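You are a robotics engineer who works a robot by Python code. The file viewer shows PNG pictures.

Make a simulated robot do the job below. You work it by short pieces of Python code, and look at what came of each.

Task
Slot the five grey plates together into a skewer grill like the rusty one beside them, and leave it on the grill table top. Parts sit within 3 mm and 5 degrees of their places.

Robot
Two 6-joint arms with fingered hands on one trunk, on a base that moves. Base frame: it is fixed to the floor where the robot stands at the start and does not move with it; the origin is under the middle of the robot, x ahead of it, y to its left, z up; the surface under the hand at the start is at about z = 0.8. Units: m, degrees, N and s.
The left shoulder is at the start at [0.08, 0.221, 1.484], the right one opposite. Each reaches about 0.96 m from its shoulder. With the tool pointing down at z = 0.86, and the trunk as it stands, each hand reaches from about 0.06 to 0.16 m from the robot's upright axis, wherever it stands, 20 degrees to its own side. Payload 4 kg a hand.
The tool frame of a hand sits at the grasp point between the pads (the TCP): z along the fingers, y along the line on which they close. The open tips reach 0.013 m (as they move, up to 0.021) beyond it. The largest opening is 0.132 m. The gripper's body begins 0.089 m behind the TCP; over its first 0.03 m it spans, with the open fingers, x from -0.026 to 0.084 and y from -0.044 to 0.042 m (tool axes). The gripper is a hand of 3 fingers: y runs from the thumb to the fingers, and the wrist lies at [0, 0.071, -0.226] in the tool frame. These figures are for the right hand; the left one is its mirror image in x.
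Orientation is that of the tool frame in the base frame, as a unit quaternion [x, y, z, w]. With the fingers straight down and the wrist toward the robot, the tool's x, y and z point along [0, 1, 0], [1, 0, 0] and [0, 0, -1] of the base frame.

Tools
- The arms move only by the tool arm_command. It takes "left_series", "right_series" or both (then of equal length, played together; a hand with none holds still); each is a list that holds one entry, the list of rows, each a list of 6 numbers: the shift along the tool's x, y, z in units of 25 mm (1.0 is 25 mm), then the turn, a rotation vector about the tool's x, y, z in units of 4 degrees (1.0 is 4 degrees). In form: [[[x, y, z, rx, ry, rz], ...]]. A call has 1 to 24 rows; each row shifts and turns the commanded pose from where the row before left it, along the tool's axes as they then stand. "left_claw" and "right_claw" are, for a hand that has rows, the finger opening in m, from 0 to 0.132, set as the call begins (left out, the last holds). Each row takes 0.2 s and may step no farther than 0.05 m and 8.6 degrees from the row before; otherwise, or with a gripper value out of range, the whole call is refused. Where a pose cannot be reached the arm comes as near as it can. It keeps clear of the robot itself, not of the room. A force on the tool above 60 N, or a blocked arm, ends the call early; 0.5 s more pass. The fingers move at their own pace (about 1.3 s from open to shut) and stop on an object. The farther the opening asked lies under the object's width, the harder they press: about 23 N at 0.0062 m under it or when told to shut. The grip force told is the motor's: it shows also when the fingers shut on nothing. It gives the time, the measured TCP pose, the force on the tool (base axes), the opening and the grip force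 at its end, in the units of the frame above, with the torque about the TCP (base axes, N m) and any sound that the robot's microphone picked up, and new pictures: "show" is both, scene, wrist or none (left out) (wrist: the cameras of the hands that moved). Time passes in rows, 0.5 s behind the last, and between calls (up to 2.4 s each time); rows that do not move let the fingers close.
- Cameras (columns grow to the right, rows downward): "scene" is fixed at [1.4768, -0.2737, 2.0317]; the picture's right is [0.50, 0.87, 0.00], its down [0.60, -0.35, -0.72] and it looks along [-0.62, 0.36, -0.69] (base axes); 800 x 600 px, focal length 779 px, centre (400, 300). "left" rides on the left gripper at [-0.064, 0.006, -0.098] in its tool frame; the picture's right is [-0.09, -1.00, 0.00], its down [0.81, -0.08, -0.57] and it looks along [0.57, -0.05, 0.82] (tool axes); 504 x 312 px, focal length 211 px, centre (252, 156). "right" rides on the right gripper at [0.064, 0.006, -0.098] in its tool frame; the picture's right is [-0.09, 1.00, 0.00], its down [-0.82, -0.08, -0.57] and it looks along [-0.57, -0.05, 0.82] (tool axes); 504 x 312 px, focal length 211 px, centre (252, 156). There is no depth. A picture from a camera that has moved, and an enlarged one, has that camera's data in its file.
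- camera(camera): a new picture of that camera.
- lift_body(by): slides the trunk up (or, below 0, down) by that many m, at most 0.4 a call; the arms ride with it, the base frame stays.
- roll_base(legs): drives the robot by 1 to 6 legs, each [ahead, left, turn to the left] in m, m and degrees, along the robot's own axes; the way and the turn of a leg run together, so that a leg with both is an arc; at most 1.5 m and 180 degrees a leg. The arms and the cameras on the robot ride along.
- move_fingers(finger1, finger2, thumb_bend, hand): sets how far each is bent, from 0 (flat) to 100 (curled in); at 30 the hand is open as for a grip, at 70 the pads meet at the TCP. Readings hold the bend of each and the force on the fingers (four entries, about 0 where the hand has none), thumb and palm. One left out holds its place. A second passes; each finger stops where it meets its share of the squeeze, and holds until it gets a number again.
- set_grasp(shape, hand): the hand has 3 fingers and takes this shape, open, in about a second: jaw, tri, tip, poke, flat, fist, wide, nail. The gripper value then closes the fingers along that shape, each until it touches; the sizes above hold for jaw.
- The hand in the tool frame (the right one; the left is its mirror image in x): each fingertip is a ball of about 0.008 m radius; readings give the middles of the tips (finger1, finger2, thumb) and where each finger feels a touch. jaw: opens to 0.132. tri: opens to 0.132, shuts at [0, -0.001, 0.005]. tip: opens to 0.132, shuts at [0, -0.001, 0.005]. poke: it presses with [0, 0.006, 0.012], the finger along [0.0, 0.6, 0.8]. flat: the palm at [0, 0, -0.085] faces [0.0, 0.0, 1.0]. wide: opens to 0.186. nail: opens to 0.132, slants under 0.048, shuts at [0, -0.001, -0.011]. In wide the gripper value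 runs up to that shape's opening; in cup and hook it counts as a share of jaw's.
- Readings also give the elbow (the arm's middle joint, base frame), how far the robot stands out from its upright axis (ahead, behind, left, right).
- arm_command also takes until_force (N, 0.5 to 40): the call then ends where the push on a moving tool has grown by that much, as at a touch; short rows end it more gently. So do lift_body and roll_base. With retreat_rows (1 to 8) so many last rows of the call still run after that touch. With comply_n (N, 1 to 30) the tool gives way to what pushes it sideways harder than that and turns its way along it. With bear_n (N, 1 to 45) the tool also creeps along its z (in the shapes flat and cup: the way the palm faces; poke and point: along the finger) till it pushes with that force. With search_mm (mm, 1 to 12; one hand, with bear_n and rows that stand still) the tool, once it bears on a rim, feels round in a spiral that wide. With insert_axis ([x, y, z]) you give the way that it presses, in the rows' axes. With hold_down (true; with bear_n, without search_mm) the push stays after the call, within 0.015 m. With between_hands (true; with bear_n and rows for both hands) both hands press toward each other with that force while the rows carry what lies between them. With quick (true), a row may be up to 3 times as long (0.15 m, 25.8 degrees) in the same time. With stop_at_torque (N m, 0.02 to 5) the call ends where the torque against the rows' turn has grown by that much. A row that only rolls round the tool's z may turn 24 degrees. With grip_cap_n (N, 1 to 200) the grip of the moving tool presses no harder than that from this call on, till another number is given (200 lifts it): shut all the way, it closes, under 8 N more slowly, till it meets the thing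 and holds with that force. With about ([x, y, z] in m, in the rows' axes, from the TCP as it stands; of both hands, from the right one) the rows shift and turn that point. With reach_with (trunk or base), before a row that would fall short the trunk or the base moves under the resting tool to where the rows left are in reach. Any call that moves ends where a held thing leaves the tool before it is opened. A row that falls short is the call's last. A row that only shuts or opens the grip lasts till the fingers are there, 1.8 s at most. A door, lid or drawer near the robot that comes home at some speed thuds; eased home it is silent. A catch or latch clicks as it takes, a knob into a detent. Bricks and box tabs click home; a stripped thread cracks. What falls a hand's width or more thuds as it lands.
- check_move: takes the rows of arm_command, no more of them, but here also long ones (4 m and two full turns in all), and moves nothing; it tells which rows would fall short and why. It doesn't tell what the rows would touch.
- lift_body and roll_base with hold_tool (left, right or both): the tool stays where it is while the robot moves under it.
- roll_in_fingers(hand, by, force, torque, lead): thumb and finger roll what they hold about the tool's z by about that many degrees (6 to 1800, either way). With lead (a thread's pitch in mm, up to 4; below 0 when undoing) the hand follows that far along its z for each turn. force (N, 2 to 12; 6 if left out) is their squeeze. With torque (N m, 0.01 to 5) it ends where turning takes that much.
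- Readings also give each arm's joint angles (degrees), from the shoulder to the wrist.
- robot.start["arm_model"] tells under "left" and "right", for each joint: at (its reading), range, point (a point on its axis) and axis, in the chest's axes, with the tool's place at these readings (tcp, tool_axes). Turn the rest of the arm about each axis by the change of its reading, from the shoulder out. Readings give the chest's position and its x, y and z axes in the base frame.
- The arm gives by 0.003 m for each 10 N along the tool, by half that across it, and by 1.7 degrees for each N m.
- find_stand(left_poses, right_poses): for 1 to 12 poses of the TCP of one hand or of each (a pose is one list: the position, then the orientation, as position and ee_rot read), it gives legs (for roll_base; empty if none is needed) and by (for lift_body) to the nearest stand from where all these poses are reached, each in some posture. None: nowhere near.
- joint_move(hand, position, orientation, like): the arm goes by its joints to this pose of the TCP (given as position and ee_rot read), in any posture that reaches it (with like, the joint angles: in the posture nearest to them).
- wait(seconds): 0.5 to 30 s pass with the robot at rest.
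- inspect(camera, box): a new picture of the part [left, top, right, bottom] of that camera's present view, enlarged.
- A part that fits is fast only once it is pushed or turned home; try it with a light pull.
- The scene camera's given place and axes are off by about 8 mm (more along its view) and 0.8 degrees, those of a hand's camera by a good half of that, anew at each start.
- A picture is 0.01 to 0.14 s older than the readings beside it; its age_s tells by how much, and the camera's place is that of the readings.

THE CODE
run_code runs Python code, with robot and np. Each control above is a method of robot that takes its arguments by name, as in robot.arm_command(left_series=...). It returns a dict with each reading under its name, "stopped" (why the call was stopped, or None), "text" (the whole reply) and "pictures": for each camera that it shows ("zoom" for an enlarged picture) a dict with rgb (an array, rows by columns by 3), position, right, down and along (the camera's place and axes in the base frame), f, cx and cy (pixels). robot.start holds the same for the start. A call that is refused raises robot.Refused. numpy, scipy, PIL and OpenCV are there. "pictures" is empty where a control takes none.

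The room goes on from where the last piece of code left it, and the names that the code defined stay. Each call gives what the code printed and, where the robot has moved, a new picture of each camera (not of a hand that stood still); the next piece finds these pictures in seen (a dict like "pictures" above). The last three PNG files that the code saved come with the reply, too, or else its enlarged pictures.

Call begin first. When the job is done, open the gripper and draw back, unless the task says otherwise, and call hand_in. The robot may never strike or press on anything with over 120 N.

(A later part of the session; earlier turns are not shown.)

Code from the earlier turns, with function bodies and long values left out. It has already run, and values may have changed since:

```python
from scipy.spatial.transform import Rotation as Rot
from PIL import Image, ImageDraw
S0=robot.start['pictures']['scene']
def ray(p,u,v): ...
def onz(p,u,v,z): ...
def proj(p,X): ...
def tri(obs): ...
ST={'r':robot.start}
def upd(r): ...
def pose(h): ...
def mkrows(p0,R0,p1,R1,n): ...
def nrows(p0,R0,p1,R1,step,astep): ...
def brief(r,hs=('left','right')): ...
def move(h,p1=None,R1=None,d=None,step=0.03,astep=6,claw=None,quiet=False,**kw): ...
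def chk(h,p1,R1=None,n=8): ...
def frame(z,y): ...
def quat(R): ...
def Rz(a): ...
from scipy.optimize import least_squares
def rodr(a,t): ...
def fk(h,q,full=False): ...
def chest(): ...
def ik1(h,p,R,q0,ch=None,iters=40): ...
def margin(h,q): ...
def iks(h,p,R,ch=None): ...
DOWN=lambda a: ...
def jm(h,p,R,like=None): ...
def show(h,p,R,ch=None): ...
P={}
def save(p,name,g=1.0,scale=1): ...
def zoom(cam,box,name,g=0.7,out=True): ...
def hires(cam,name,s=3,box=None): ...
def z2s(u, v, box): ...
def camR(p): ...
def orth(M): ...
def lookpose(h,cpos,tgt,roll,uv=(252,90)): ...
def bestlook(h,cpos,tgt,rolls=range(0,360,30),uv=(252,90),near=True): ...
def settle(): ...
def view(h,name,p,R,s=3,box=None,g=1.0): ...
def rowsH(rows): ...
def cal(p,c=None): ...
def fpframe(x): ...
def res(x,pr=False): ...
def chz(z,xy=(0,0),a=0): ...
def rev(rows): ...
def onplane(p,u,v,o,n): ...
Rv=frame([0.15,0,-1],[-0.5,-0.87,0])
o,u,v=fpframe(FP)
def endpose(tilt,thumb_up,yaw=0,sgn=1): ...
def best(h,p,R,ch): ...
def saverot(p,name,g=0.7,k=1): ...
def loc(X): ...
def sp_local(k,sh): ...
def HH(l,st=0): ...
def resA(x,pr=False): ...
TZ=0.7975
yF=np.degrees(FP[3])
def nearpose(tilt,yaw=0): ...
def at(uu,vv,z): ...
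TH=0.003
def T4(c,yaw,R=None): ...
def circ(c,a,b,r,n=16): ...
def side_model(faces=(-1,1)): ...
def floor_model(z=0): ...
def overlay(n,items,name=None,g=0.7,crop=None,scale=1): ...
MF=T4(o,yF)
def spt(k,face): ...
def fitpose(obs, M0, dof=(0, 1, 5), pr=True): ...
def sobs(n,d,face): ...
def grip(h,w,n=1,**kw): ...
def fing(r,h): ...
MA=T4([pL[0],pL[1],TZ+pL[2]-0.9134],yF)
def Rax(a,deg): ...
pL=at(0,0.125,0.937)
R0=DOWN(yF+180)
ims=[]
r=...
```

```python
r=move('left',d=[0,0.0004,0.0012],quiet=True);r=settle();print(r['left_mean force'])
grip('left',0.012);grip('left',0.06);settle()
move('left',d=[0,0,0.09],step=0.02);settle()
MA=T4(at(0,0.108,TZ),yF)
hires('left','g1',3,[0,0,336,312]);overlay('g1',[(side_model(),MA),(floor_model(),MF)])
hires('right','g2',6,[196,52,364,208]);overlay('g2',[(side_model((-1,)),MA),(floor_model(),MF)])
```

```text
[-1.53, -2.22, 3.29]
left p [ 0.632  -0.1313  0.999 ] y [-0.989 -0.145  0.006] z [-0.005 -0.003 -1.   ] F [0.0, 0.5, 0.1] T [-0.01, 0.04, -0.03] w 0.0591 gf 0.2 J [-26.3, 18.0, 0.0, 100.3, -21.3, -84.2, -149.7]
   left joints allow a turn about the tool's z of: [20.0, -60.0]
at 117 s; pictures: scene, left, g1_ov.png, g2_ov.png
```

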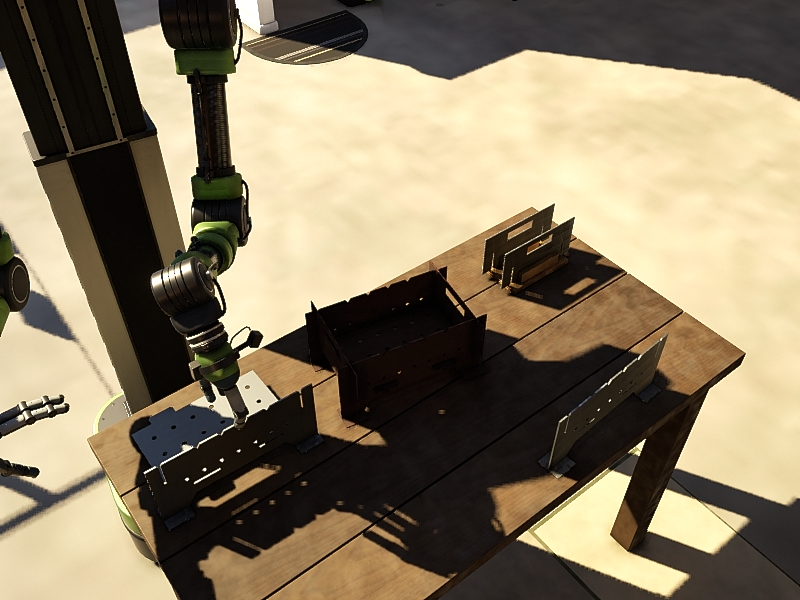

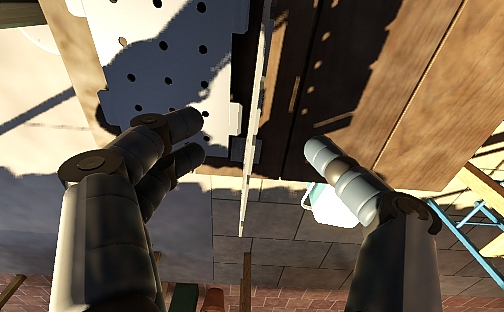

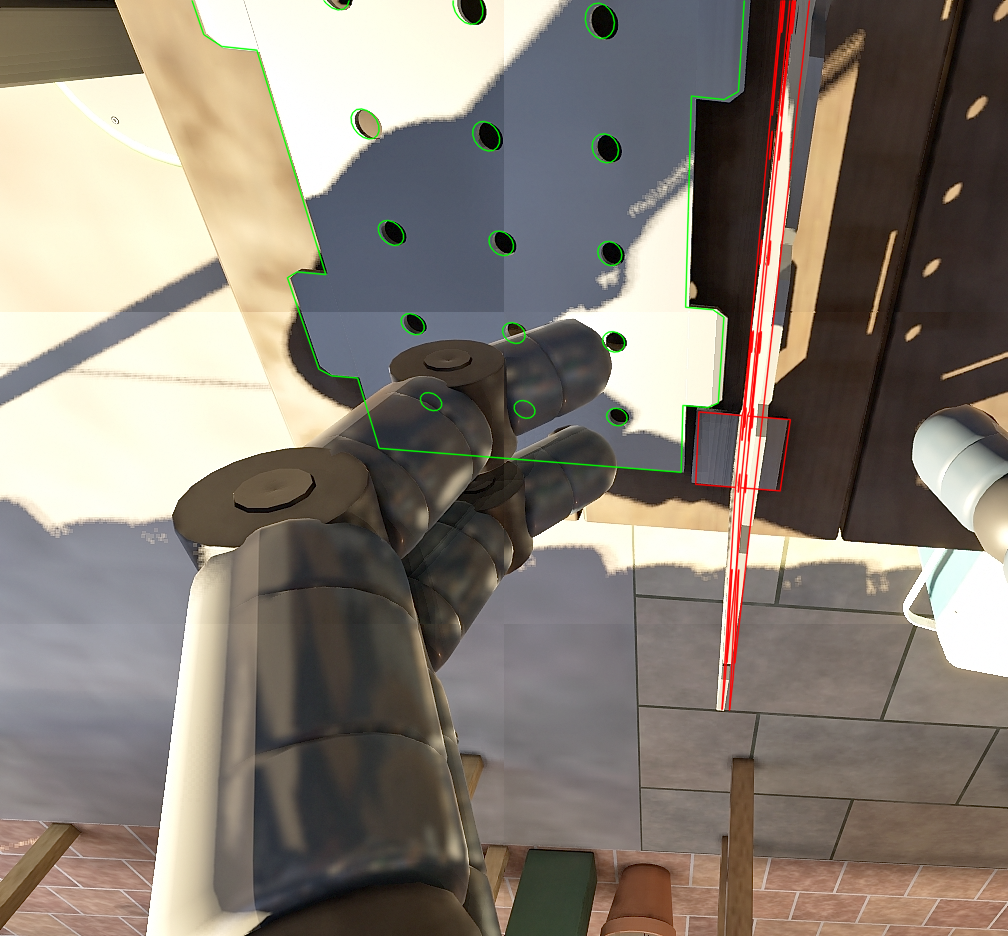

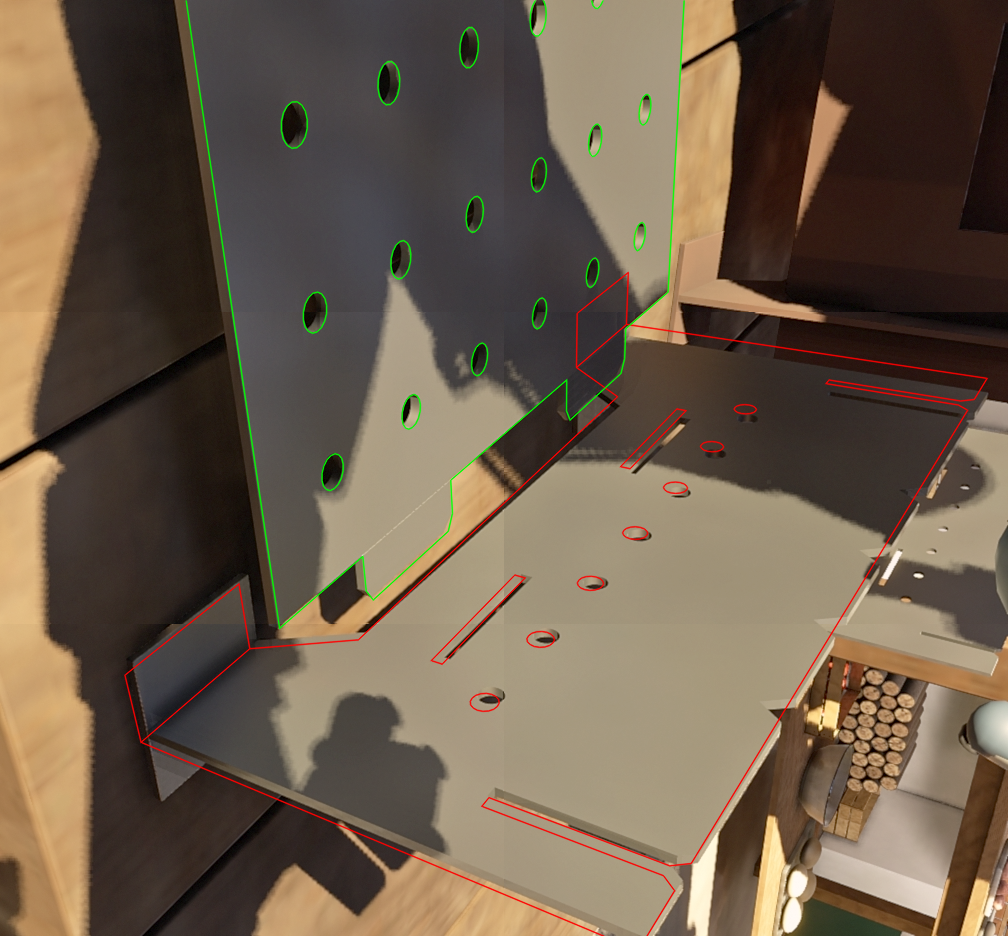

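```python
def pathok(h,wps,ch=None,n=8):
    p0,R0=pose(h);q=np.array(ST['r'][h+'_joint angles'],float);res_=[]
    for p1,R1 in wps:
        rv=Rot.from_matrix(R0.T@R1).as_rotvec();mm=999
        for t in np.linspace(0,1,n+1)[1:]:
            q,ok=ik1(h,p0+(np.array(p1)-p0)*t,R0@Rot.from_rotvec(rv*t).as_matrix(),q,ch)
            mm=min(mm,margin(h,q) if ok else -1)
        res_.append(int(mm));p0,R0=np.array(p1),R1
    print(h,'margins',res_,'q',q.round());return min(res_)>=0
wp=[([0.50,-0.44,0.99],frame([-0.1,0.5,-0.85],[-0.4,0.8,0.4])),([0.50,-0.42,1.08],DOWN(145))]
if pathok('right',wp):
    for p,R in wp: move('right',p,R,step=0.04,astep=8)
wp=[([0.70,0.0,1.06],DOWN(200))]
if pathok('left',wp):
    for p,R in wp: move('left',p,R,step=0.04,astep=8)
```

```text
right margins [0, 5] q [   1.    3.    0.  137.  -22. -104. -158.]
right p [ 0.4983 -0.4392  0.9905] y [-0.396  0.771  0.499] z [-0.094  0.506 -0.857] F [-0.6, -0.1, 0.9] T [-0.02, -0.01, -0.01] w 0.1318 gf 0.0 J [19.6, 3.9, 0.0, 118.2, -2.5, -110.0, -133.1]
   right joints allow a turn about the tool's z of: [10.0, -40.0]
right p [ 0.5009 -0.4209  1.0802] y [-0.824  0.567  0.001] z [-0.002 -0.001 -1.   ] F [0.2, -0.6, 0.6] T [0.0, 0.0, 0.02] w 0.1318 gf 0.2 J [1.3, 2.4, 0.0, 137.8, -21.4, -104.1, -158.9]
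   right joints allow a turn about the tool's z of: [30.0, -10.0]
left margins [16] q [ -10.   26.    0.   98.  -19.  -88. -155.]
left p [0.7029 0.0018 1.062 ] y [-0.94  -0.341  0.   ] z [ 0. -0. -1.] F [-0.2, 0.7, 0.5] T [0.0, 0.03, 0.01] w 0.0591 gf 0.1 J [-10.4, 26.3, 0.0, 98.6, -19.1, -88.8, -155.6]
   left joints allow a turn about the tool's z of: [10.0, -60.0]
at 122 s; pictures: scene, right, left
```

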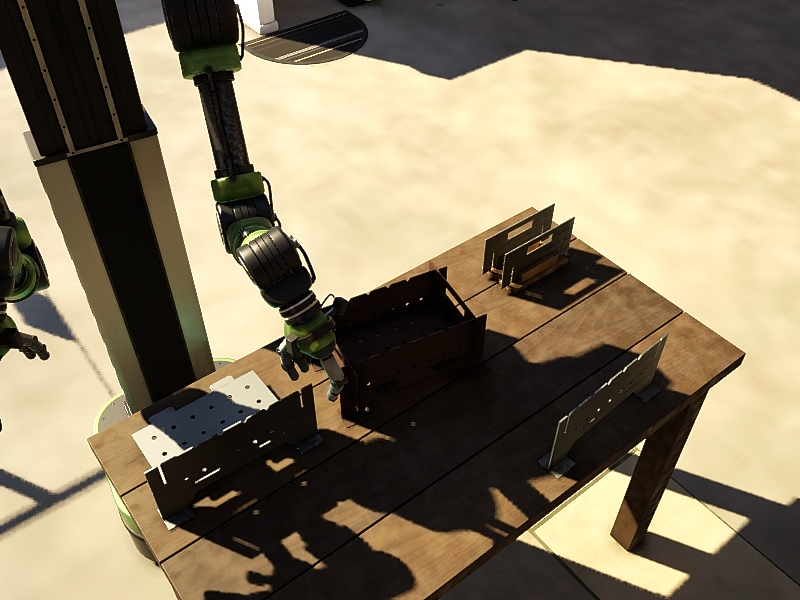

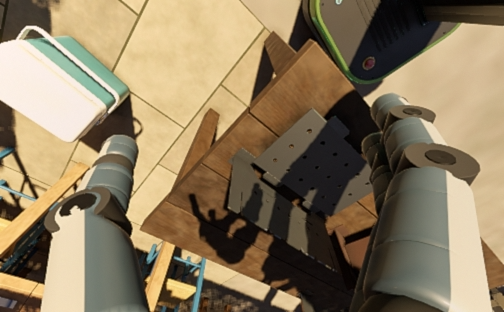

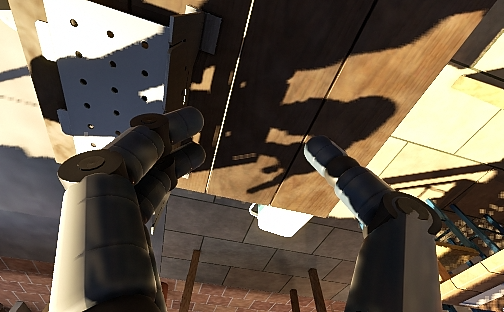

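```python
zoom('scene',[510,320,720,490],'Bz',0.7);P['Bz']['cam']='scene'
o2=sobs('Bz',HH([(262,384),(302,349),(343,316),(381,284),(419,252),(457,220),(494,188)]),1)
MB=fitpose(o2,T4([0.875,0.52,TZ],11));overlay('Bz',[(side_model((1,)),MB)])
cB=MB[:3,3]*[1,1,0];yB=Rot.from_matrix(MB[:3,:3]).as_euler('ZYX',degrees=True)[0]
for z in (1.44,1.38):
    print([best('left',cB+[0,0,zz],DOWN(yB+180),chz(z,(0.06,0.38))) for zz in (0.91,1.0)])
```

```text
Bz [ 0.  -0.1] [1.  1.4]
pos [0.8729 0.5145 0.7975] zyx [12.07  0.    0.  ]
[None, ([-9, 55, 0, 35, -16, -54, -154], 18)]
[([-9, 58, 0, 26, -18, -47, -151], 20), ([-9, 55, 0, 46, -15, -64, -157], 14)]
at 122 s; pictures: Bz.png, Bz_ov.png
```

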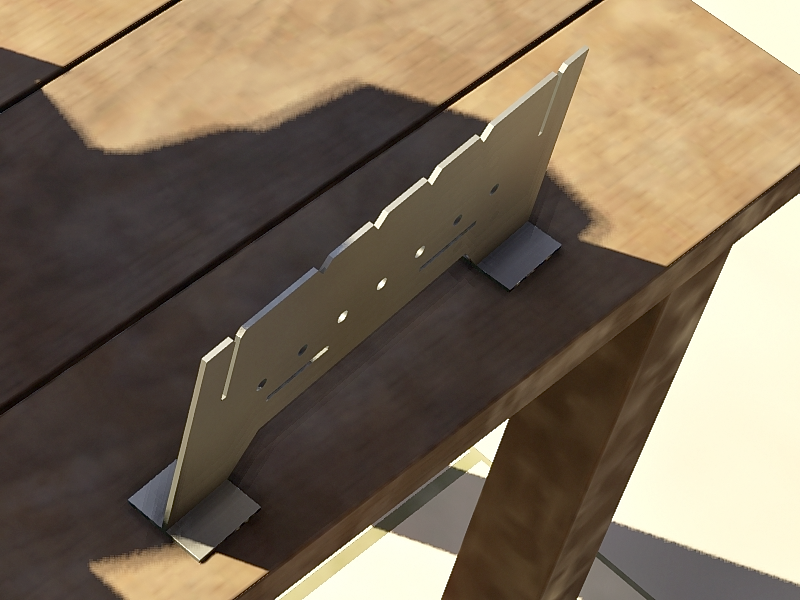

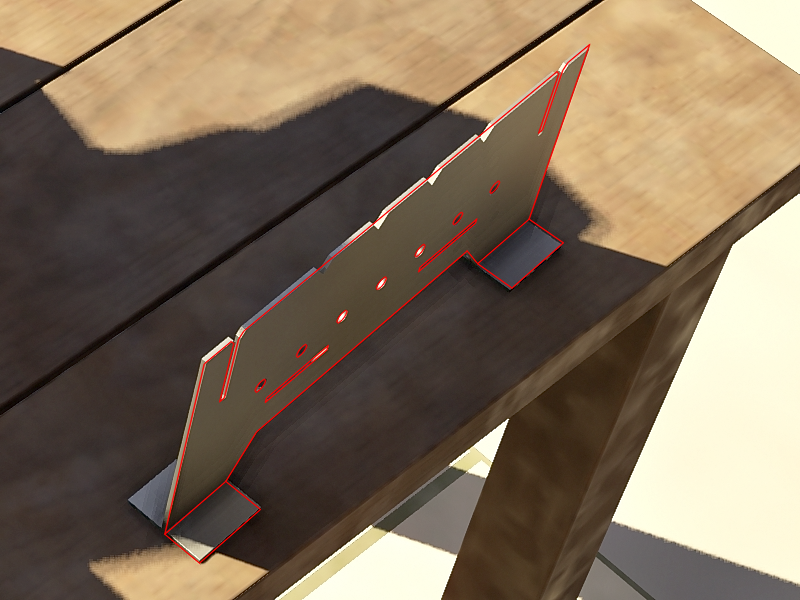

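```python
def drive(x,y,a=0.0,**kw):
    x0,y0,a0=ST['r']['robot x, y, heading'];d=Rz(-a0)@[x-x0,y-y0,0]
    r=upd(robot.roll_base(legs=[[float(d[0]),float(d[1]),float(a-a0)]],**kw));print(r['robot x, y, heading'],r['stopped']);return r
drive(0.08,0.36)
r=upd(robot.lift_body(by=-0.035));print(r['chest position'])
if pathok('left',[(cB+[0,0,1.0],DOWN(yB+180)),(cB+[0,0,0.912],DOWN(yB+180))]):
    move('left',cB+[0,0,1.0],DOWN(yB+180),claw=0.07);settle();settle()
    hires('left','g1',2);overlay('g1',[(side_model(),MB)])
```

```text
[0.0813, 0.3709, 0.5] None
[0.0807, 0.3718, 1.4084]
left margins [14, 14] q [  -9.   53.    0.   31.  -18.  -47. -152.]
left p [0.872  0.5142 0.9996] y [-0.978 -0.209  0.002] z [-0.001 -0.002 -1.   ] F [-0.7, -0.5, 0.0] T [0.0, -0.02, -0.04] w 0.0695 gf 0.0 J [-9.0, 49.5, 0.0, 52.6, -14.3, -64.6, -157.9]
   left joints allow a turn about the tool's z of: [10.0, -50.0]
at 129 s; pictures: scene, right, left, g1_ov.png
```

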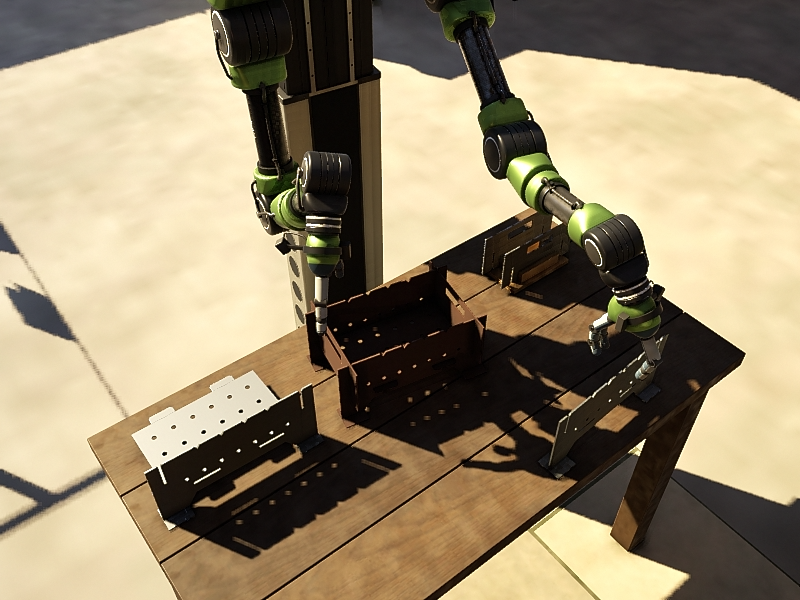

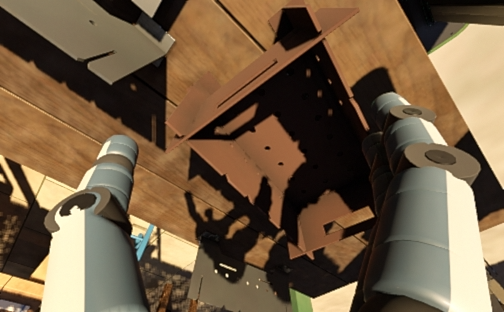

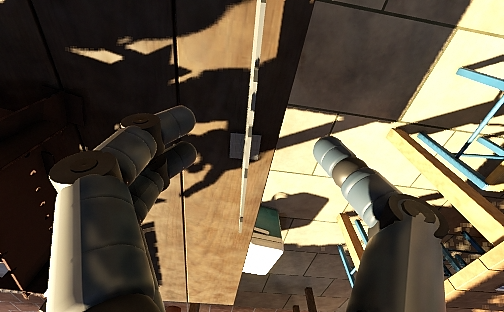

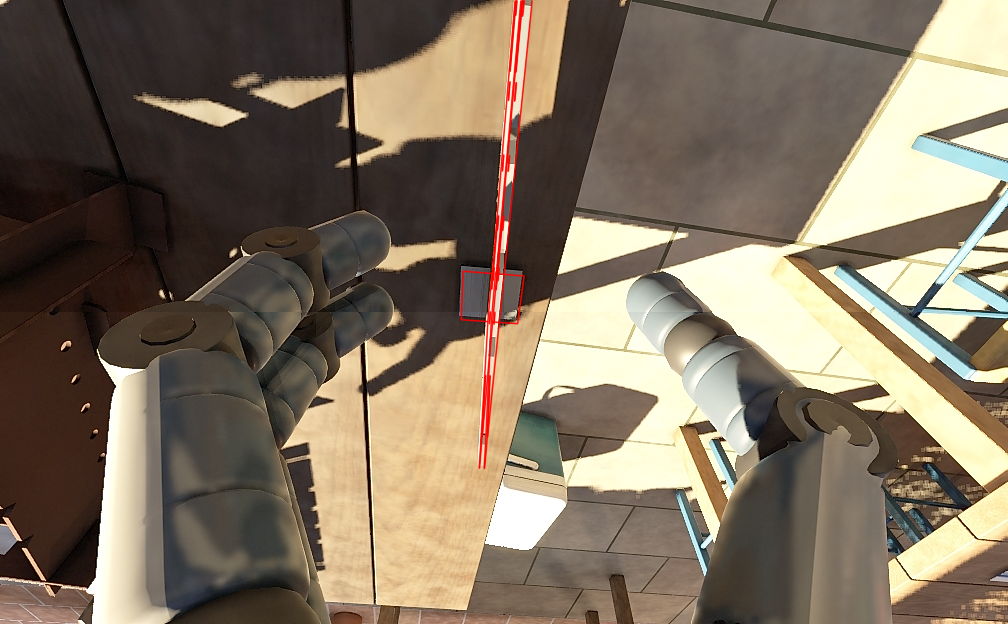

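```python
move('left',cB+Rz(yB)@[-0.0005,0.003,0.914],DOWN(yB+180),step=0.02,until_force=8)
r=grip('left',0.02);r=grip('left',0.0);r=settle();brief(r,['left']);fing(r,'left');zgB=r['left_position'][2]
r=move('left',d=[0,0,0.03],step=0.005);r=upd(robot.wait(seconds=1));fing(r,'left')
if r['left_mean force'][2]<-9:
    move('left',[0.81,0.50,0.945],DOWN(192),step=0.012)
```

```text
left p [0.8711 0.5177 0.9165] y [-0.978 -0.209 -0.002] z [ 0.001  0.002 -1.   ] F [-0.4, -0.4, -0.1] T [0.01, 0.04, 0.06] w 0.0695 gf 0.1 J [-8.8, 49.4, 0.0, 38.7, -16.6, -50.9, -153.7]
   left joints allow a turn about the tool's z of: [10.0, -20.0]
left p [0.8711 0.5168 0.9154] y [-0.978 -0.209  0.001] z [-0.002  0.001 -1.   ] F [0.8, -0.7, -0.5] T [0.02, 0.05, -0.03] w 0.0001 gf 23.0 J [-8.8, 49.4, 0.0, 38.7, -16.5, -50.9, -153.7]
  tips [[-0.012, 0.008, 0.0035], [0.0122, 0.0064, 0.0051], [-0.0003, -0.0069, 0.0031]] bend [70.0, 70.0, 72.0] ff [9.7, 11.3, 0.0, 0.1, 21.0, 0.0] mean [0.21, -0.23, -0.28]
left p [0.8703 0.518  0.9422] y [-0.978 -0.207  0.003] z [-0.003 -0.003 -1.   ] F [-0.3, -1.0, -10.0] T [-0.02, 0.0, -0.02] w 0.0 gf 23.1 J [-8.8, 48.4, 0.0, 45.3, -15.2, -56.3, -155.7]
   left joints allow a turn about the tool's z of: [10.0, -30.0]
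  tips [[-0.0117, 0.0082, 0.0057], [0.0122, 0.0064, 0.0051], [-0.0003, -0.0069, 0.0031]] bend [70.0, 70.0, 72.0] ff [9.1, 10.5, 0.0, 0.0, 19.3, 0.0] mean [-0.33, -0.24, -10.64]
left p [0.811  0.4994 0.9449] y [-0.978 -0.207  0.003] z [-0.003 -0.003 -1.   ] F [-0.7, 0.6, -10.6] T [-0.04, -0.04, 0.02] w 0.0 gf 23.9 J [-11.4, 36.1, 0.0, 67.9, -15.6, -66.9, -155.9]
   left joints allow a turn about the tool's z of: [10.0, -80.0]
at 142 s; pictures: scene, left
```

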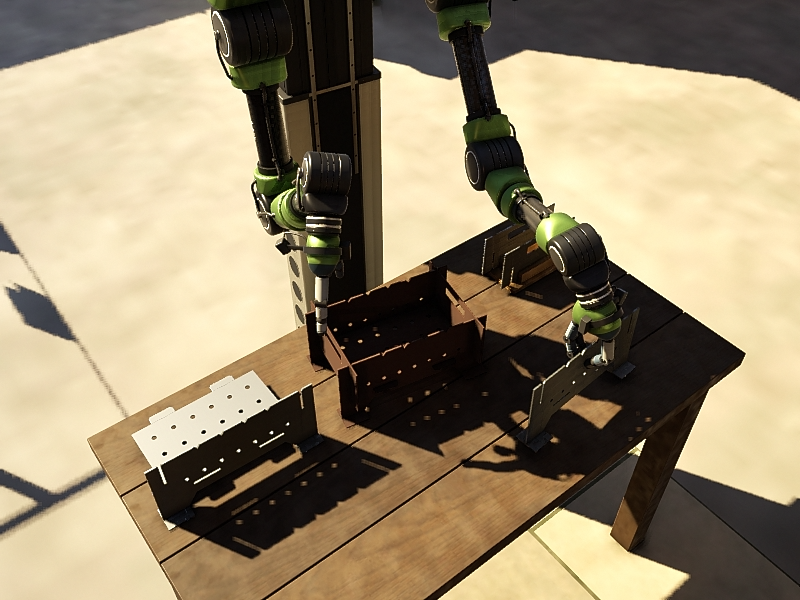

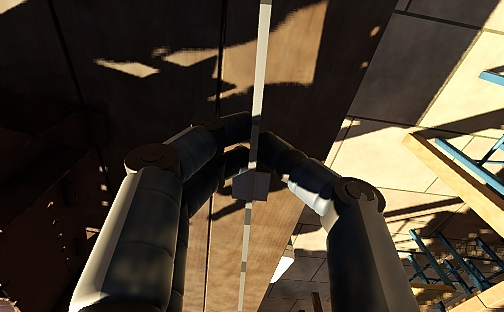

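```python
drive(0.06,-0.15)
r=upd(robot.lift_body(by=0.035));print(r['chest position']);brief(r)
def setdown(h,thr=-2,step=0.001,nmax=20):
    for k in range(nmax):
        r=move(h,d=[0,0,-step],quiet=True);r=upd(robot.wait(seconds=0.5))
        if r[h+'_mean force'][2]>thr: break
    print(k,r[h+'_position'],r[h+'_mean force'])
move('left',[0.78,0.0,0.922],DOWN(192),step=0.008)
setdown('left')
grip('left',0.012);grip('left',0.06);settle();cB=pose('left')[0]*[1,1,0];yB=12
move('left',d=[0,0,0.1],step=0.02)
```

```text
[0.0598, -0.1426, 0.5] None
[0.0633, -0.1428, 1.4417]
left p [ 0.7919 -0.0172  0.9781] y [-0.978 -0.207  0.003] z [-0.003 -0.003 -1.   ] F [-0.4, 0.2, -10.0] T [-0.03, 0.03, 0.02] w 0.0 gf 22.9 J [-11.4, 36.0, 0.0, 68.0, -15.6, -66.9, -155.9]
right p [ 0.5046 -0.4065  1.0797] y [-0.83   0.558  0.004] z [-0.004 -0.    -1.   ] F [-0.9, -0.3, 0.5] T [-0.01, -0.02, -0.02] w 0.1318 gf 0.0 J [1.4, 2.1, 0.0, 138.0, -21.3, -104.0, -158.8]
left p [ 0.7795 -0.002   0.9221] y [-0.978 -0.207  0.003] z [-0.003 -0.003 -1.   ] F [-0.1, 0.6, -10.9] T [-0.02, 0.0, -0.03] w 0.0 gf 23.1 J [-9.9, 32.7, 0.0, 64.3, -15.5, -59.8, -155.4]
   left joints allow a turn about the tool's z of: [10.0, -70.0]
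8 [0.7816, -0.0016, 0.9152] [1.97, 0.28, -1.35]
left p [ 0.7766 -0.0019  1.0148] y [-0.978 -0.207  0.   ] z [ 0.    -0.003 -1.   ] F [0.3, 0.7, -0.1] T [0.03, 0.01, -0.02] w 0.0594 gf 0.0 J [-10.1, 34.5, 0.0, 76.6, -14.1, -73.5, -159.2]
   left joints allow a turn about the tool's z of: [10.0, -110.0]
at 164 s; pictures: scene, right, left
```

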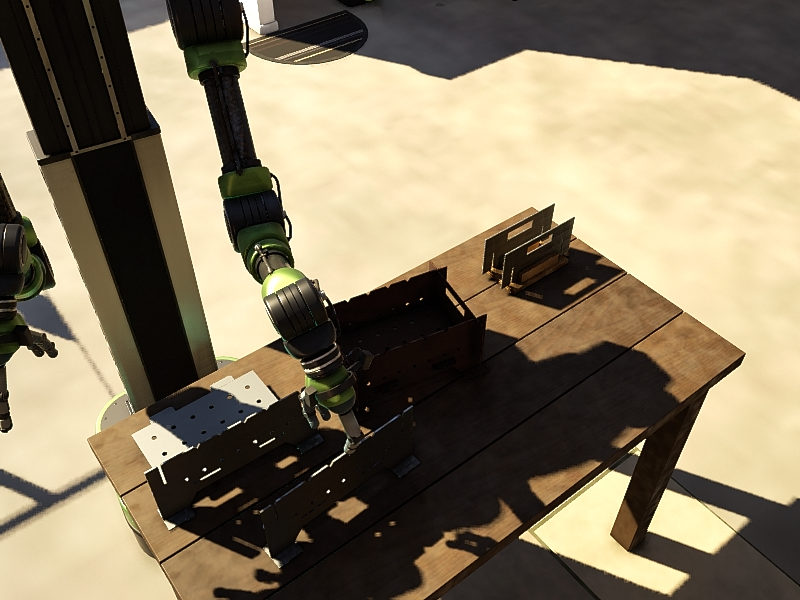

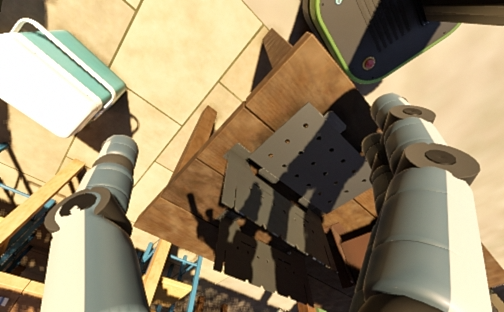

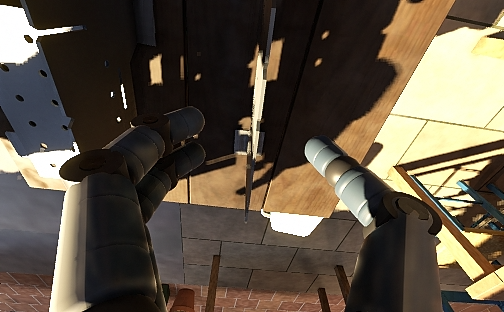

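```python
wp=[([0.66,0.1,1.08],Rv)]
if pathok('left',wp): move('left',*wp[0])
FM={}
for f,t in [(50,10),(60,20),(70,30),(80,40),(90,45),(100,50),(85,55),(30,60),(20,70),(10,80),(0,90)]:
    r=upd(robot.move_fingers(finger1=f,finger2=f,thumb_bend=t,hand='left'));r=settle()
    FM[(f,t)]=r['left_fingertips'];print(f,t,r['left_bend'],r['left_fingertips'],r['left_finger forces'])
    if (f,t)==(85,55):
        c=proj(cal(dict(S0,cam='scene')),pose('left')[0]+[0,0,0.06]);zoom('scene',[c[0]-66,c[1]-50,c[0]+66,c[1]+50],'hand2',0.6);P['hand2']['cam']='scene';P['hand2']['tcp']=pose('left')
```

```text
left margins [15] q [  -6.   22.    0.  108.  -37. -100. -128.]
left p [0.6608 0.0998 1.078 ] y [-0.489 -0.869 -0.075] z [ 0.147  0.002 -0.989] F [0.2, 0.6, -0.2] T [-0.01, 0.04, -0.01] w 0.0594 gf 0.1 J [-5.6, 21.2, 0.0, 109.1, -37.1, -99.7, -128.8]
   left joints allow a turn about the tool's z of: [50.0, -30.0]
50 10 [50.0, 50.0, 12.0] [[-0.0121, 0.0412, 0.0041], [0.0121, 0.0401, 0.0053], [-0.0006, -0.0951, -0.0069]] [0.0, 0.1, 0.1, 0.1, 0.0, 0.1]
60 20 [60.0, 60.0, 20.0] [[-0.0126, 0.0235, 0.0044], [0.0117, 0.0242, 0.0044], [-0.0002, -0.0857, -0.0007]] [0.1, 0.0, 0.0, 0.0, 0.0, 0.0]
70 30 [70.0, 70.0, 28.0] [[-0.0122, 0.0076, 0.0055], [0.0119, 0.008, 0.0042], [0.0003, -0.0745, 0.0039]] [0.0, 0.0, 0.1, 0.0, 0.1, 0.1]
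80 40 [80.0, 80.0, 40.0] [[-0.0122, -0.0084, -0.0078], [0.0116, -0.0084, -0.0081], [0.0, -0.0585, 0.0035]] [0.0, 0.0, 0.0, 0.0, 0.0, 0.0]
90 45 [90.0, 90.0, 45.0] [[-0.0118, -0.0182, -0.0258], [0.0119, -0.0175, -0.0259], [0.0001, -0.0497, 0.004]] [0.0, 0.0, 0.0, 0.1, 0.0, 0.0]
100 50 [100.0, 100.0, 50.0] [[-0.0119, -0.0224, -0.0442], [0.0128, -0.021, -0.044], [0.0002, -0.0427, 0.0034]] [0.1, 0.0, 0.0, 0.0, 0.1, 0.0]
85 55 [85.0, 85.0, 55.0] [[-0.0127, -0.0148, -0.0166], [0.0125, -0.0141, -0.0159], [-0.0004, -0.0346, 0.0042]] [0.1, 0.0, 0.0, 0.1, 0.1, 0.0]
30 60 [40.0, 40.0, 60.0] [[-0.0117, 0.0574, 0.0079], [0.0126, 0.057, 0.0075], [0.0009, -0.0258, 0.0044]] [0.1, 0.0, 0.1, 0.0, 0.0, 0.1]
20 70 [20.0, 21.0, 70.0] [[-0.0124, 0.0853, 0.0013], [0.0118, 0.0842, 0.001], [-0.0001, -0.0098, 0.0034]] [0.0, 0.0, 0.1, 0.0, 0.0, 0.0]
10 80 [9.0, 11.0, 80.0] [[-0.0122, 0.0946, -0.0058], [0.0117, 0.0945, -0.0059], [0.0001, 0.0054, -0.004]] [0.0, 0.1, 0.0, 0.1, 0.1, 0.0]
0 90 [0.0, 0.0, 90.0] [[-0.0119, 0.1039, -0.0134], [0.0119, 0.1029, -0.0135], [-0.0004, 0.0175, -0.0125]] [0.1, 0.1, 0.1, 0.0, 0.0, 0.0]
at 184 s; pictures: scene, left, hand2.png
```

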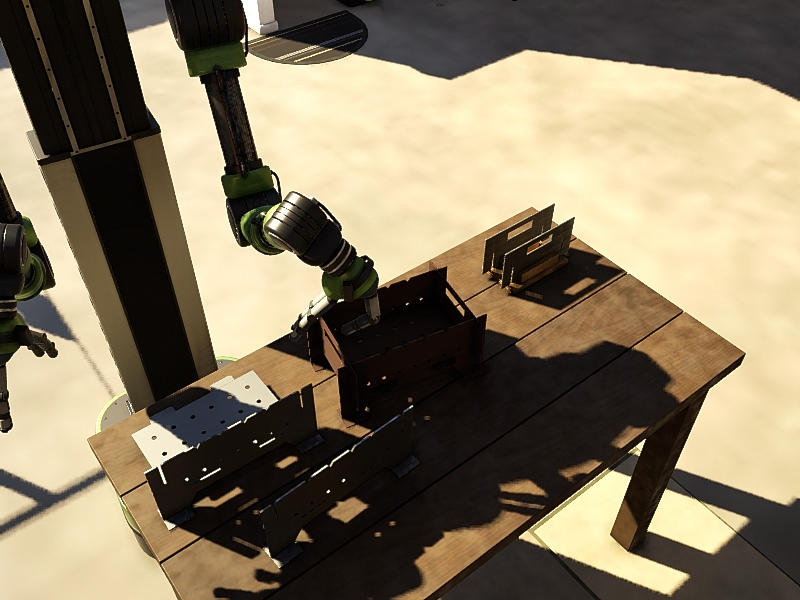

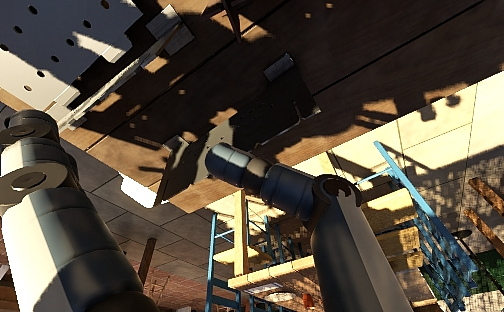

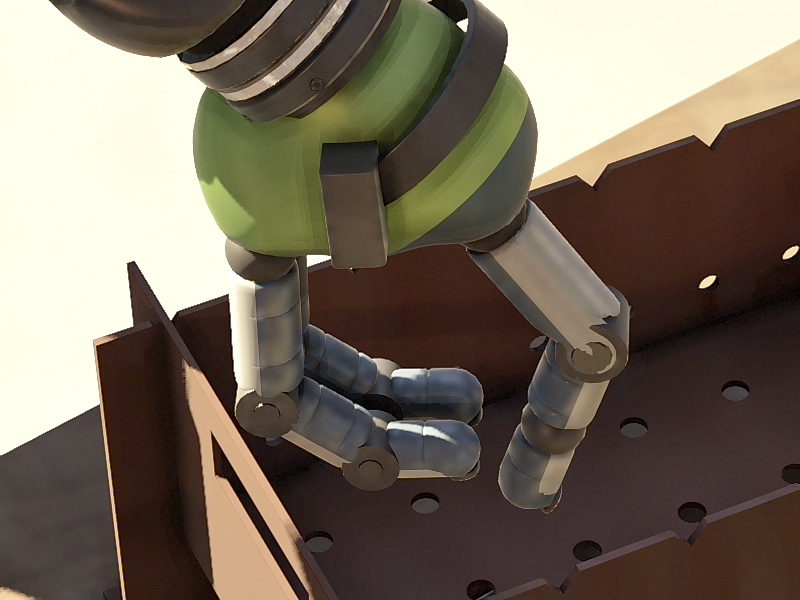

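```python
r=grip('left',0.08);r=settle()
p=cal('hand2');tp,tR=P['hand2']['tcp']
def tl(uv,xo): return (tR.T@(onplane(p,*uv,tp+tR[:,0]*xo,tR[:,0])-tp)).round(4)
print(tR.T@(p['position']-tp))
for n,uv,xo in [('thumb tip',(530,480),0),('mid',(553,432),0),('knuckle disc',(591,356),0.011),('thumb base',(497,225),0),('f tip',(452,448),0.012),('f knuckle',(266,413),0.022),('palm L',(194,150),0),('palm R',(538,140),0),('knuckle outer',(630,330),0)]: print(n,tl(uv,xo))
```

```text
[ 1.0101 -0.1433 -0.8241]
thumb tip [-0.     -0.033   0.0108]
mid [-0.     -0.041  -0.0061]
knuckle disc [ 0.011  -0.0549 -0.0408]
thumb base [-0.     -0.0325 -0.0788]
f tip [ 0.012  -0.0139 -0.0121]
f knuckle [ 0.022   0.034  -0.0359]
palm L [ 0.      0.0457 -0.1092]
palm R [-0.     -0.0461 -0.106 ]
knuckle outer [-0.     -0.0653 -0.0405]
at 185 s; pictures: scene, left
```

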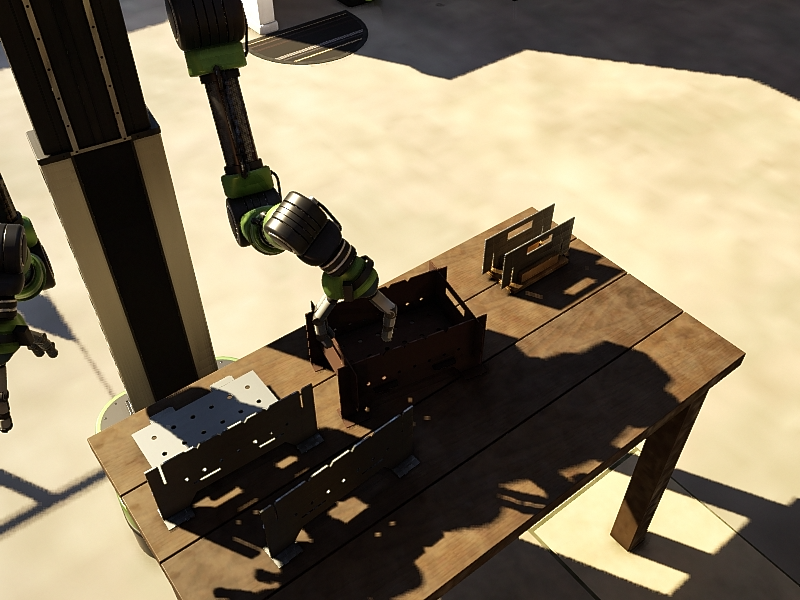

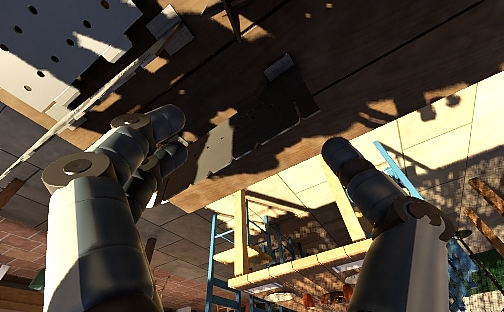

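```python
from scipy.ndimage import map_coordinates, gaussian_filter
def seg(a,b,m,ds=0.002,trim=0.001):
    a,b,m=map(lambda x:np.array(x,float),(a,b,m));L=np.linalg.norm(b-a);t=(b-a)/L
    return [(a+t*s,t,m) for s in np.linspace(trim,L-trim,max(2,int(L/ds)))]
def hole(c,a,b,r,n=16):
    c,a,b=map(lambda x:np.array(x,float),(c,a,b))
    return [(c+r*(np.cos(t)*a+np.sin(t)*b),-np.sin(t)*a+np.cos(t)*b,np.cos(t)*a+np.sin(t)*b) for t in np.linspace(0,2*np.pi,n,endpoint=False)]
def pack(E): return tuple(np.array([e[i] for e in E]) for i in range(3))
def floor_edges():
    E=[];L=0.1302;Wd=0.077
    for i in range(6):
        for j in range(3): E+=hole(((j-1)*0.0448,(i-2.5)*0.0399,0),(1,0,0),(0,1,0),0.005)
    for su in(1,-1):
        E+=seg((-Wd,su*L,0),(Wd,su*L,0),(0,-su,0),0.005)
        for sv in (1,-1):
            E+=seg((sv*Wd,0,0),(sv*Wd,su*0.039,0),(-sv,0,0),0.005)+seg((sv*Wd,su*0.091,0),(sv*Wd,su*L,0),(-sv,0,0),0.005)
            E+=seg((sv*Wd,su*0.0403,0),(sv*0.089,su*0.0403,0),(0,su,0),0.003)+seg((sv*Wd,su*0.09,0),(sv*0.089,su*0.09,0),(0,-su,0),0.003)
    return pack(E)
def side_edges(f):
    X=f*TH/2;E=[];L=0.1604;H=0.150
    for i in range(7): E+=hole((X,(i-3)*0.0335,0.0782),(0,1,0),(0,0,1),0.004)
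    for s in(1,-1):
        E+=seg((X,s*0.0397,0.055),(X,s*0.0908,0.055),(0,0,-1),0.003)+seg((X,s*0.0397,0.0587),(X,s*0.0908,0.0587),(0,0,1),0.003)
        E+=seg((X,s*0.0397,0.055),(X,s*0.0397,0.0587),(0,-s,0))+seg((X,s*0.0908,0.055),(X,s*0.0908,0.0587),(0,s,0))
        E+=seg((X,s*0.1336,0.098),(X,s*0.1336,H-.005),(0,-s,0),0.005)+seg((X,s*0.1372,0.098),(X,s*0.1372,H-.005),(0,s,0),0.005)
        E+=seg((X,s*L,0.01),(X,s*L,H),(0,-s,0),0.006)+seg((X,s*0.078,H),(X,s*0.128,H),(0,0,-1),0.005)+seg((X,s*0.143,H),(X,s*L,H),(0,0,-1),0.005)+seg((X,s*0.032,H),(X,s*0.058,H),(0,0,-1),0.005)
    return pack(E)
FE=floor_edges();SE={-1:side_edges(-1),1:side_edges(1)}
def edgefit(names,E,M0,dof=(0,1,2,3,4,5),wins=(14,9,6,4,3),sel=None,pr=True):
    if isinstance(names,str): names=[names]
    X,Tn,Mn=E
    if sel is not None: k=sel(X);X,Tn,Mn=X[k],Tn[k],Mn[k]
    cs=[cal(n) for n in names];ims=[gaussian_filter(255*(c['rgb']/255.)**0.7,(0.9,0.9,0)) for c in cs];M=M0.copy()
    def mk(Mb,x):
        t=np.zeros(6);t[list(dof)]=x;D=np.eye(4);D[:3,:3]=Rot.from_rotvec(t[3:]).as_matrix();D[:3,3]=t[:3];return Mb@D
    for w in wins:
        obs=[]
        for c,im in zip(cs,ims):
            f=lambda Y:proj(c,Y@M[:3,:3].T+M[:3,3])
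            uv=f(X);t=f(X+Tn*1e-4)-uv;n=np.stack([-t[:,1],t[:,0]],1);n/=np.linalg.norm(n,axis=1)[:,None]
            n*=-np.sign(((f(X+Mn*1e-4)-uv)*n).sum(1))[:,None]   # out of the material
            ds=np.arange(-w-1,w+1.01,0.5);pts=uv[:,None]+ds[None,:,None]*n[:,None]-0.5
            ok=(pts[...,0].min(1)>1)&(pts[...,1].min(1)>1)&(pts[...,0].max(1)<im.shape[1]-2)&(pts[...,1].max(1)<im.shape[0]-2)&(((X@M[:3,:3].T+M[:3,3]-c['position'])@c['along'])>0.02)
            pr_=np.stack([map_coordinates(im[...,ch],[pts[...,1],pts[...,0]],order=1,mode='nearest') for ch in range(3)],-1)
            g=np.linalg.norm(pr_[:,2:]-pr_[:,:-2],axis=-1);dd=ds[1:-1];I=[];D=[]
            for i in np.where(ok)[0]:
                gi=g[i];th=max(3.5,0.12*gi.max());pk=np.where((gi[1:-1]>=gi[:-2])&(gi[1:-1]>gi[2:])&(gi[1:-1]>th))[0]+1
                if len(pk)==0: continue
                k=pk[0];den=gi[k-1]-2*gi[k]+gi[k+1];I.append(i);D.append(dd[k]+0.25*(gi[k-1]-gi[k+1])/den)
            I=np.array(I,int);obs.append((c,X[I],n[I],uv[I]+n[I]*np.array(D)[:,None]))
        Mb=M
        def rs(x):
            Mx=mk(Mb,x);return np.concatenate([((proj(c,Y@Mx[:3,:3].T+Mx[:3,3])-tg)*n).sum(1) for c,Y,n,tg in obs])
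        s=least_squares(rs,np.zeros(len(dof)),x_scale=0.01,loss='cauchy',f_scale=max(0.6,w/5));M=mk(Mb,s.x)
    if pr: print(names,'n',len(s.fun),'in',(np.abs(s.fun)<1).sum(),'med',np.median(np.abs(s.fun)).round(2),'pos',M[:3,3],'zyx',Rot.from_matrix(M[:3,:3]).as_euler('ZYX',degrees=True).round(2))
    return M
def rel(Ma,Mb,n=''):
    D=np.linalg.inv(Ma)@Mb;print(n,'rel mm',(D[:3,3]*1000).round(2),'zyx',Rot.from_matrix(D[:3,:3]).as_euler('ZYX',degrees=True).round(2));return D
M1=edgefit('g2',FE,MF);M1=edgefit('g2',FE,MF,(0,1,5))
M2=edgefit('g2',SE[-1],MA@T4([0,0.002,0],-1.0));M3=edgefit('g2',SE[-1],M2@T4([0,0.0,0],0),(0,1,5))
rel(MF,M1);rel(MF,M2)
for n in ('r2','r3','r4','l1','l2','l3'): edgefit(n,FE,MF,wins=(6,4,3))
```

```text
['g2'] n 339 in 293 med 0.39 pos [ 0.5283 -0.1498  0.8311] zyx [ 8.19  0.25 -0.01]
['g2'] n 339 in 279 med 0.48 pos [ 0.5284 -0.1494  0.8308] zyx [8.12 0.   0.  ]
['g2'] n 275 in 228 med 0.29 pos [ 0.6369 -0.1308  0.7983] zyx [6.7  0.18 0.04]
['g2'] n 274 in 228 med 0.3 pos [ 0.6369 -0.1307  0.7983] zyx [6.7  0.18 0.04]
 rel mm [-0.07 -0.22  0.  ] zyx [-0.13  0.    0.  ]
 rel mm [110.01   2.7  -32.54] zyx [-1.55  0.18  0.04]
['r2'] n 389 in 242 med 0.62 pos [ 0.529  -0.1486  0.8328] zyx [ 8.31 -0.29  0.35]
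['r3'] n 316 in 195 med 0.7 pos [ 0.5289 -0.1494  0.8321] zyx [8.4  0.04 0.36]
['r4'] n 411 in 384 med 0.33 pos [ 0.5288 -0.15    0.8315] zyx [8.21 0.15 0.01]
['l1'] n 420 in 395 med 0.41 pos [ 0.5289 -0.1487  0.8319] zyx [8.11 0.22 0.11]
['l2'] n 393 in 324 med 0.51 pos [ 0.5284 -0.1499  0.8319] zyx [8.35 0.17 0.32]
['l3'] n 413 in 328 med 0.43 pos [ 0.5284 -0.1489  0.8311] zyx [ 8.24  0.34 -0.13]
at 185 s; pictures: none, as the robot has not moved
```

```python
for h in ('left','right'):
    for k in range(2): r=upd(robot.move_fingers(finger1=78,finger2=78,thumb_bend=57,hand=h))
    r=settle();fing(r,h)
TAU=28;ntool=np.array([0,np.cos(np.radians(TAU)),-np.sin(np.radians(TAU))]);ftool=np.array([0,np.sin(np.radians(TAU)),np.cos(np.radians(TAU))])
QT={}
for h in ('left','right'):
    t=np.array(r[h+'_fingertips']);F=t[:2].mean(0);F[0]=0;QT[h]=F-ntool*0.0095;print(h,F,'h',(F-t[2])@ntool,'f',(F-t[2])@ftool)
def tcp_for(h,Q,R): return np.array(Q)-R@QT[h]
RR=endpose(TAU,False);RLn=nearpose(TAU)
wr=[([0.53,-0.43,1.0],frame([-0.1,0.5,-0.85],[-0.4,0.8,0.4])),(tcp_for('right',at(-0.19,0.045,0.90),RR),RR),(tcp_for('right',at(-0.16,0.045,0.832),RR),RR),(tcp_for('right',at(-0.113,0.045,0.832),RR),RR)]
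pathok('right',wr)
wl=[([0.55,0.0,1.06],DOWN(-100)),([0.50,-0.02,1.03],frame([0.6,0.08,-0.8],[0.7,-0.6,0.4])),(tcp_for('left',at(0.112,-0.12,0.92),RLn),RLn),(tcp_for('left',at(0.112,-0.11,0.832),RLn),RLn),(tcp_for('left',at(0.112,-0.058,0.832),RLn),RLn)]
pathok('left',wl)
```

```text
tips [[-0.0121, -0.005, -0.0049], [0.0119, -0.0054, -0.0046], [-0.0002, -0.033, 0.004]] bend [78.0, 78.0, 56.0] ff [0.0, 0.0, 0.1, 0.1, 0.0, 0.0] mean [0.03, 0.27, -0.42]
  tips [[0.0116, -0.0055, -0.0055], [-0.0114, -0.0051, -0.0049], [-0.0001, -0.0324, 0.0043]] bend [78.0, 78.0, 56.0] ff [0.0, 0.0, 0.1, 0.0, 0.0, 0.1] mean [0.06, -0.19, -0.3]
left [ 0.     -0.0052 -0.0047] h 0.028653819255854716 f 0.0053255180079321545
right [ 0.     -0.0053 -0.0052] h 0.028387859612942882 f 0.004334677219337835
right margins [4, 4, 15, 25] q [   7.   16.    0.   67.   21.  -89. -106.]
left margins [-1, -1, -1, 22, 36] q [-43. -24.   0. 108. -18. -71.  54.]
at 191 s; pictures: scene, right, left
```

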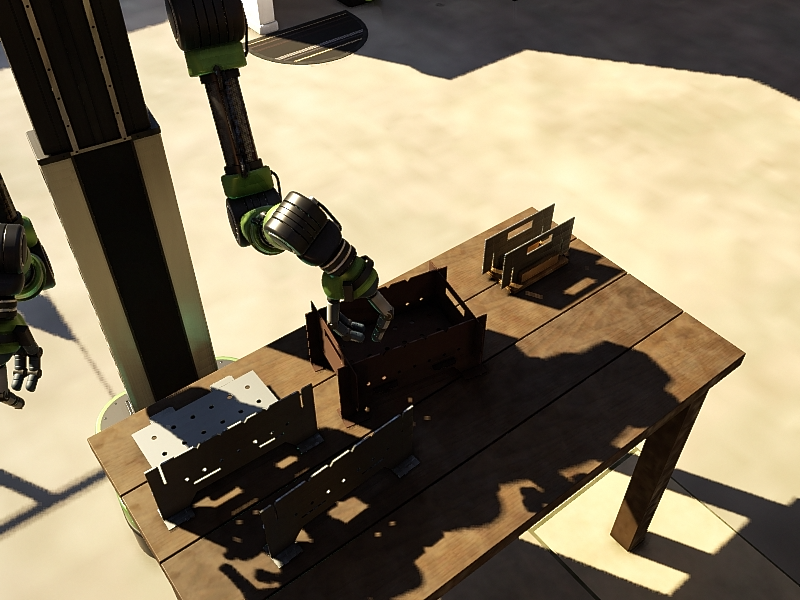

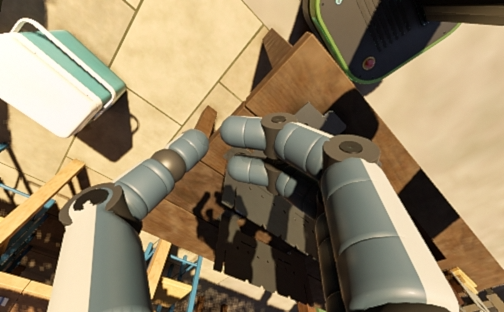

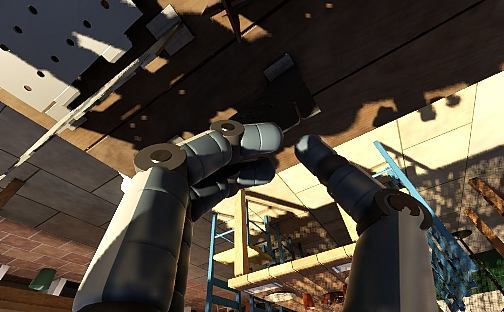

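```python
drive(0.01,-0.15)
def handpts(h):
    s=1 if h=='right' else -1
    return np.array([[0,0.05,0.01],[0,-0.06,0.01],[0,-0.065,-0.04],[0,0.05,-0.04],[s*0.085,0,-0.09],[0,-0.046,-0.11],[0,0.071,-0.226],[0,0.13,-0.22],[0,0.02,-0.26]])
def jplan(h,p1,R1,q1=None,pr=True):
    c,C=chest();q0=np.array(ST['r'][h+'_joint angles'],float)
    if q1 is None: q1=min(iks(h,p1,R1),key=lambda q:np.abs(q-q0).sum())
    p0,R0=pose(h);P0,Q0=fk(h,q0);e0=p0-(c+C@P0);r0=Rot.from_matrix(R0@(C@Q0).T).as_rotvec()
    n=int(np.ceil(np.abs(q1-q0).sum()/9))+1;W=[]
    for t in np.linspace(0,1,n+1)[1:]:
        Pp,Q=fk(h,q0+(q1-q0)*t);W.append((c+C@Pp+e0*(1-t),Rot.from_rotvec(r0*(1-t)).as_matrix()@C@Q))
    W[-1]=(np.array(p1,float),R1)
    if pr:
        print('q1',q1.round(),n)
        for p,R in W[::max(1,n//7)]+[W[-1]]:
            X=handpts(h)@R.T+p;print('  ',p.round(3),'lowest',X[X[:,2].argmin()].round(3))
    return W
def runW(h,W,**kw):
    p0,R0=pose(h);rows=[]
    for p,R in W:
        rows+=mkrows(p0,R0,p,R,nrows(p0,R0,p,R,0.045,8));p0,R0=p,R
    for i in range(0,len(rows),24):
        r=upd(robot.arm_command(**{h+'_series':[rows[i:i+24]]},**kw))
        if r['stopped'] or 'out of reach' in r['text']: break
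    brief(r,[h]);return r
WL=jplan('left',tcp_for('left',at(0.09,-0.08,1.03),RLn),RLn)
```

```text
[0.0097, -0.15, 0.1] None
q1 [ -41.  -15.    0.  136.  -17. -105.   43.] 34
   [0.616 0.074 1.074] lowest [0.595 0.03  1.062]
   [0.614 0.019 1.062] lowest [0.636 0.074 1.049]
   [ 0.606 -0.027  1.057] lowest [0.62  0.028 1.035]
   [ 0.593 -0.062  1.056] lowest [ 0.6   -0.01   1.025]
   [ 0.575 -0.085  1.057] lowest [ 0.575 -0.039  1.017]
   [ 0.552 -0.096  1.058] lowest [ 0.545 -0.059  1.01 ]
   [ 0.524 -0.097  1.056] lowest [ 0.512 -0.071  1.002]
   [ 0.491 -0.089  1.052] lowest [ 0.475 -0.076  0.995]
   [ 0.453 -0.075  1.044] lowest [ 0.434 -0.075  0.986]
   [ 0.443 -0.071  1.042] lowest [ 0.424 -0.073  0.984]
at 193 s; pictures: scene, right, left
```

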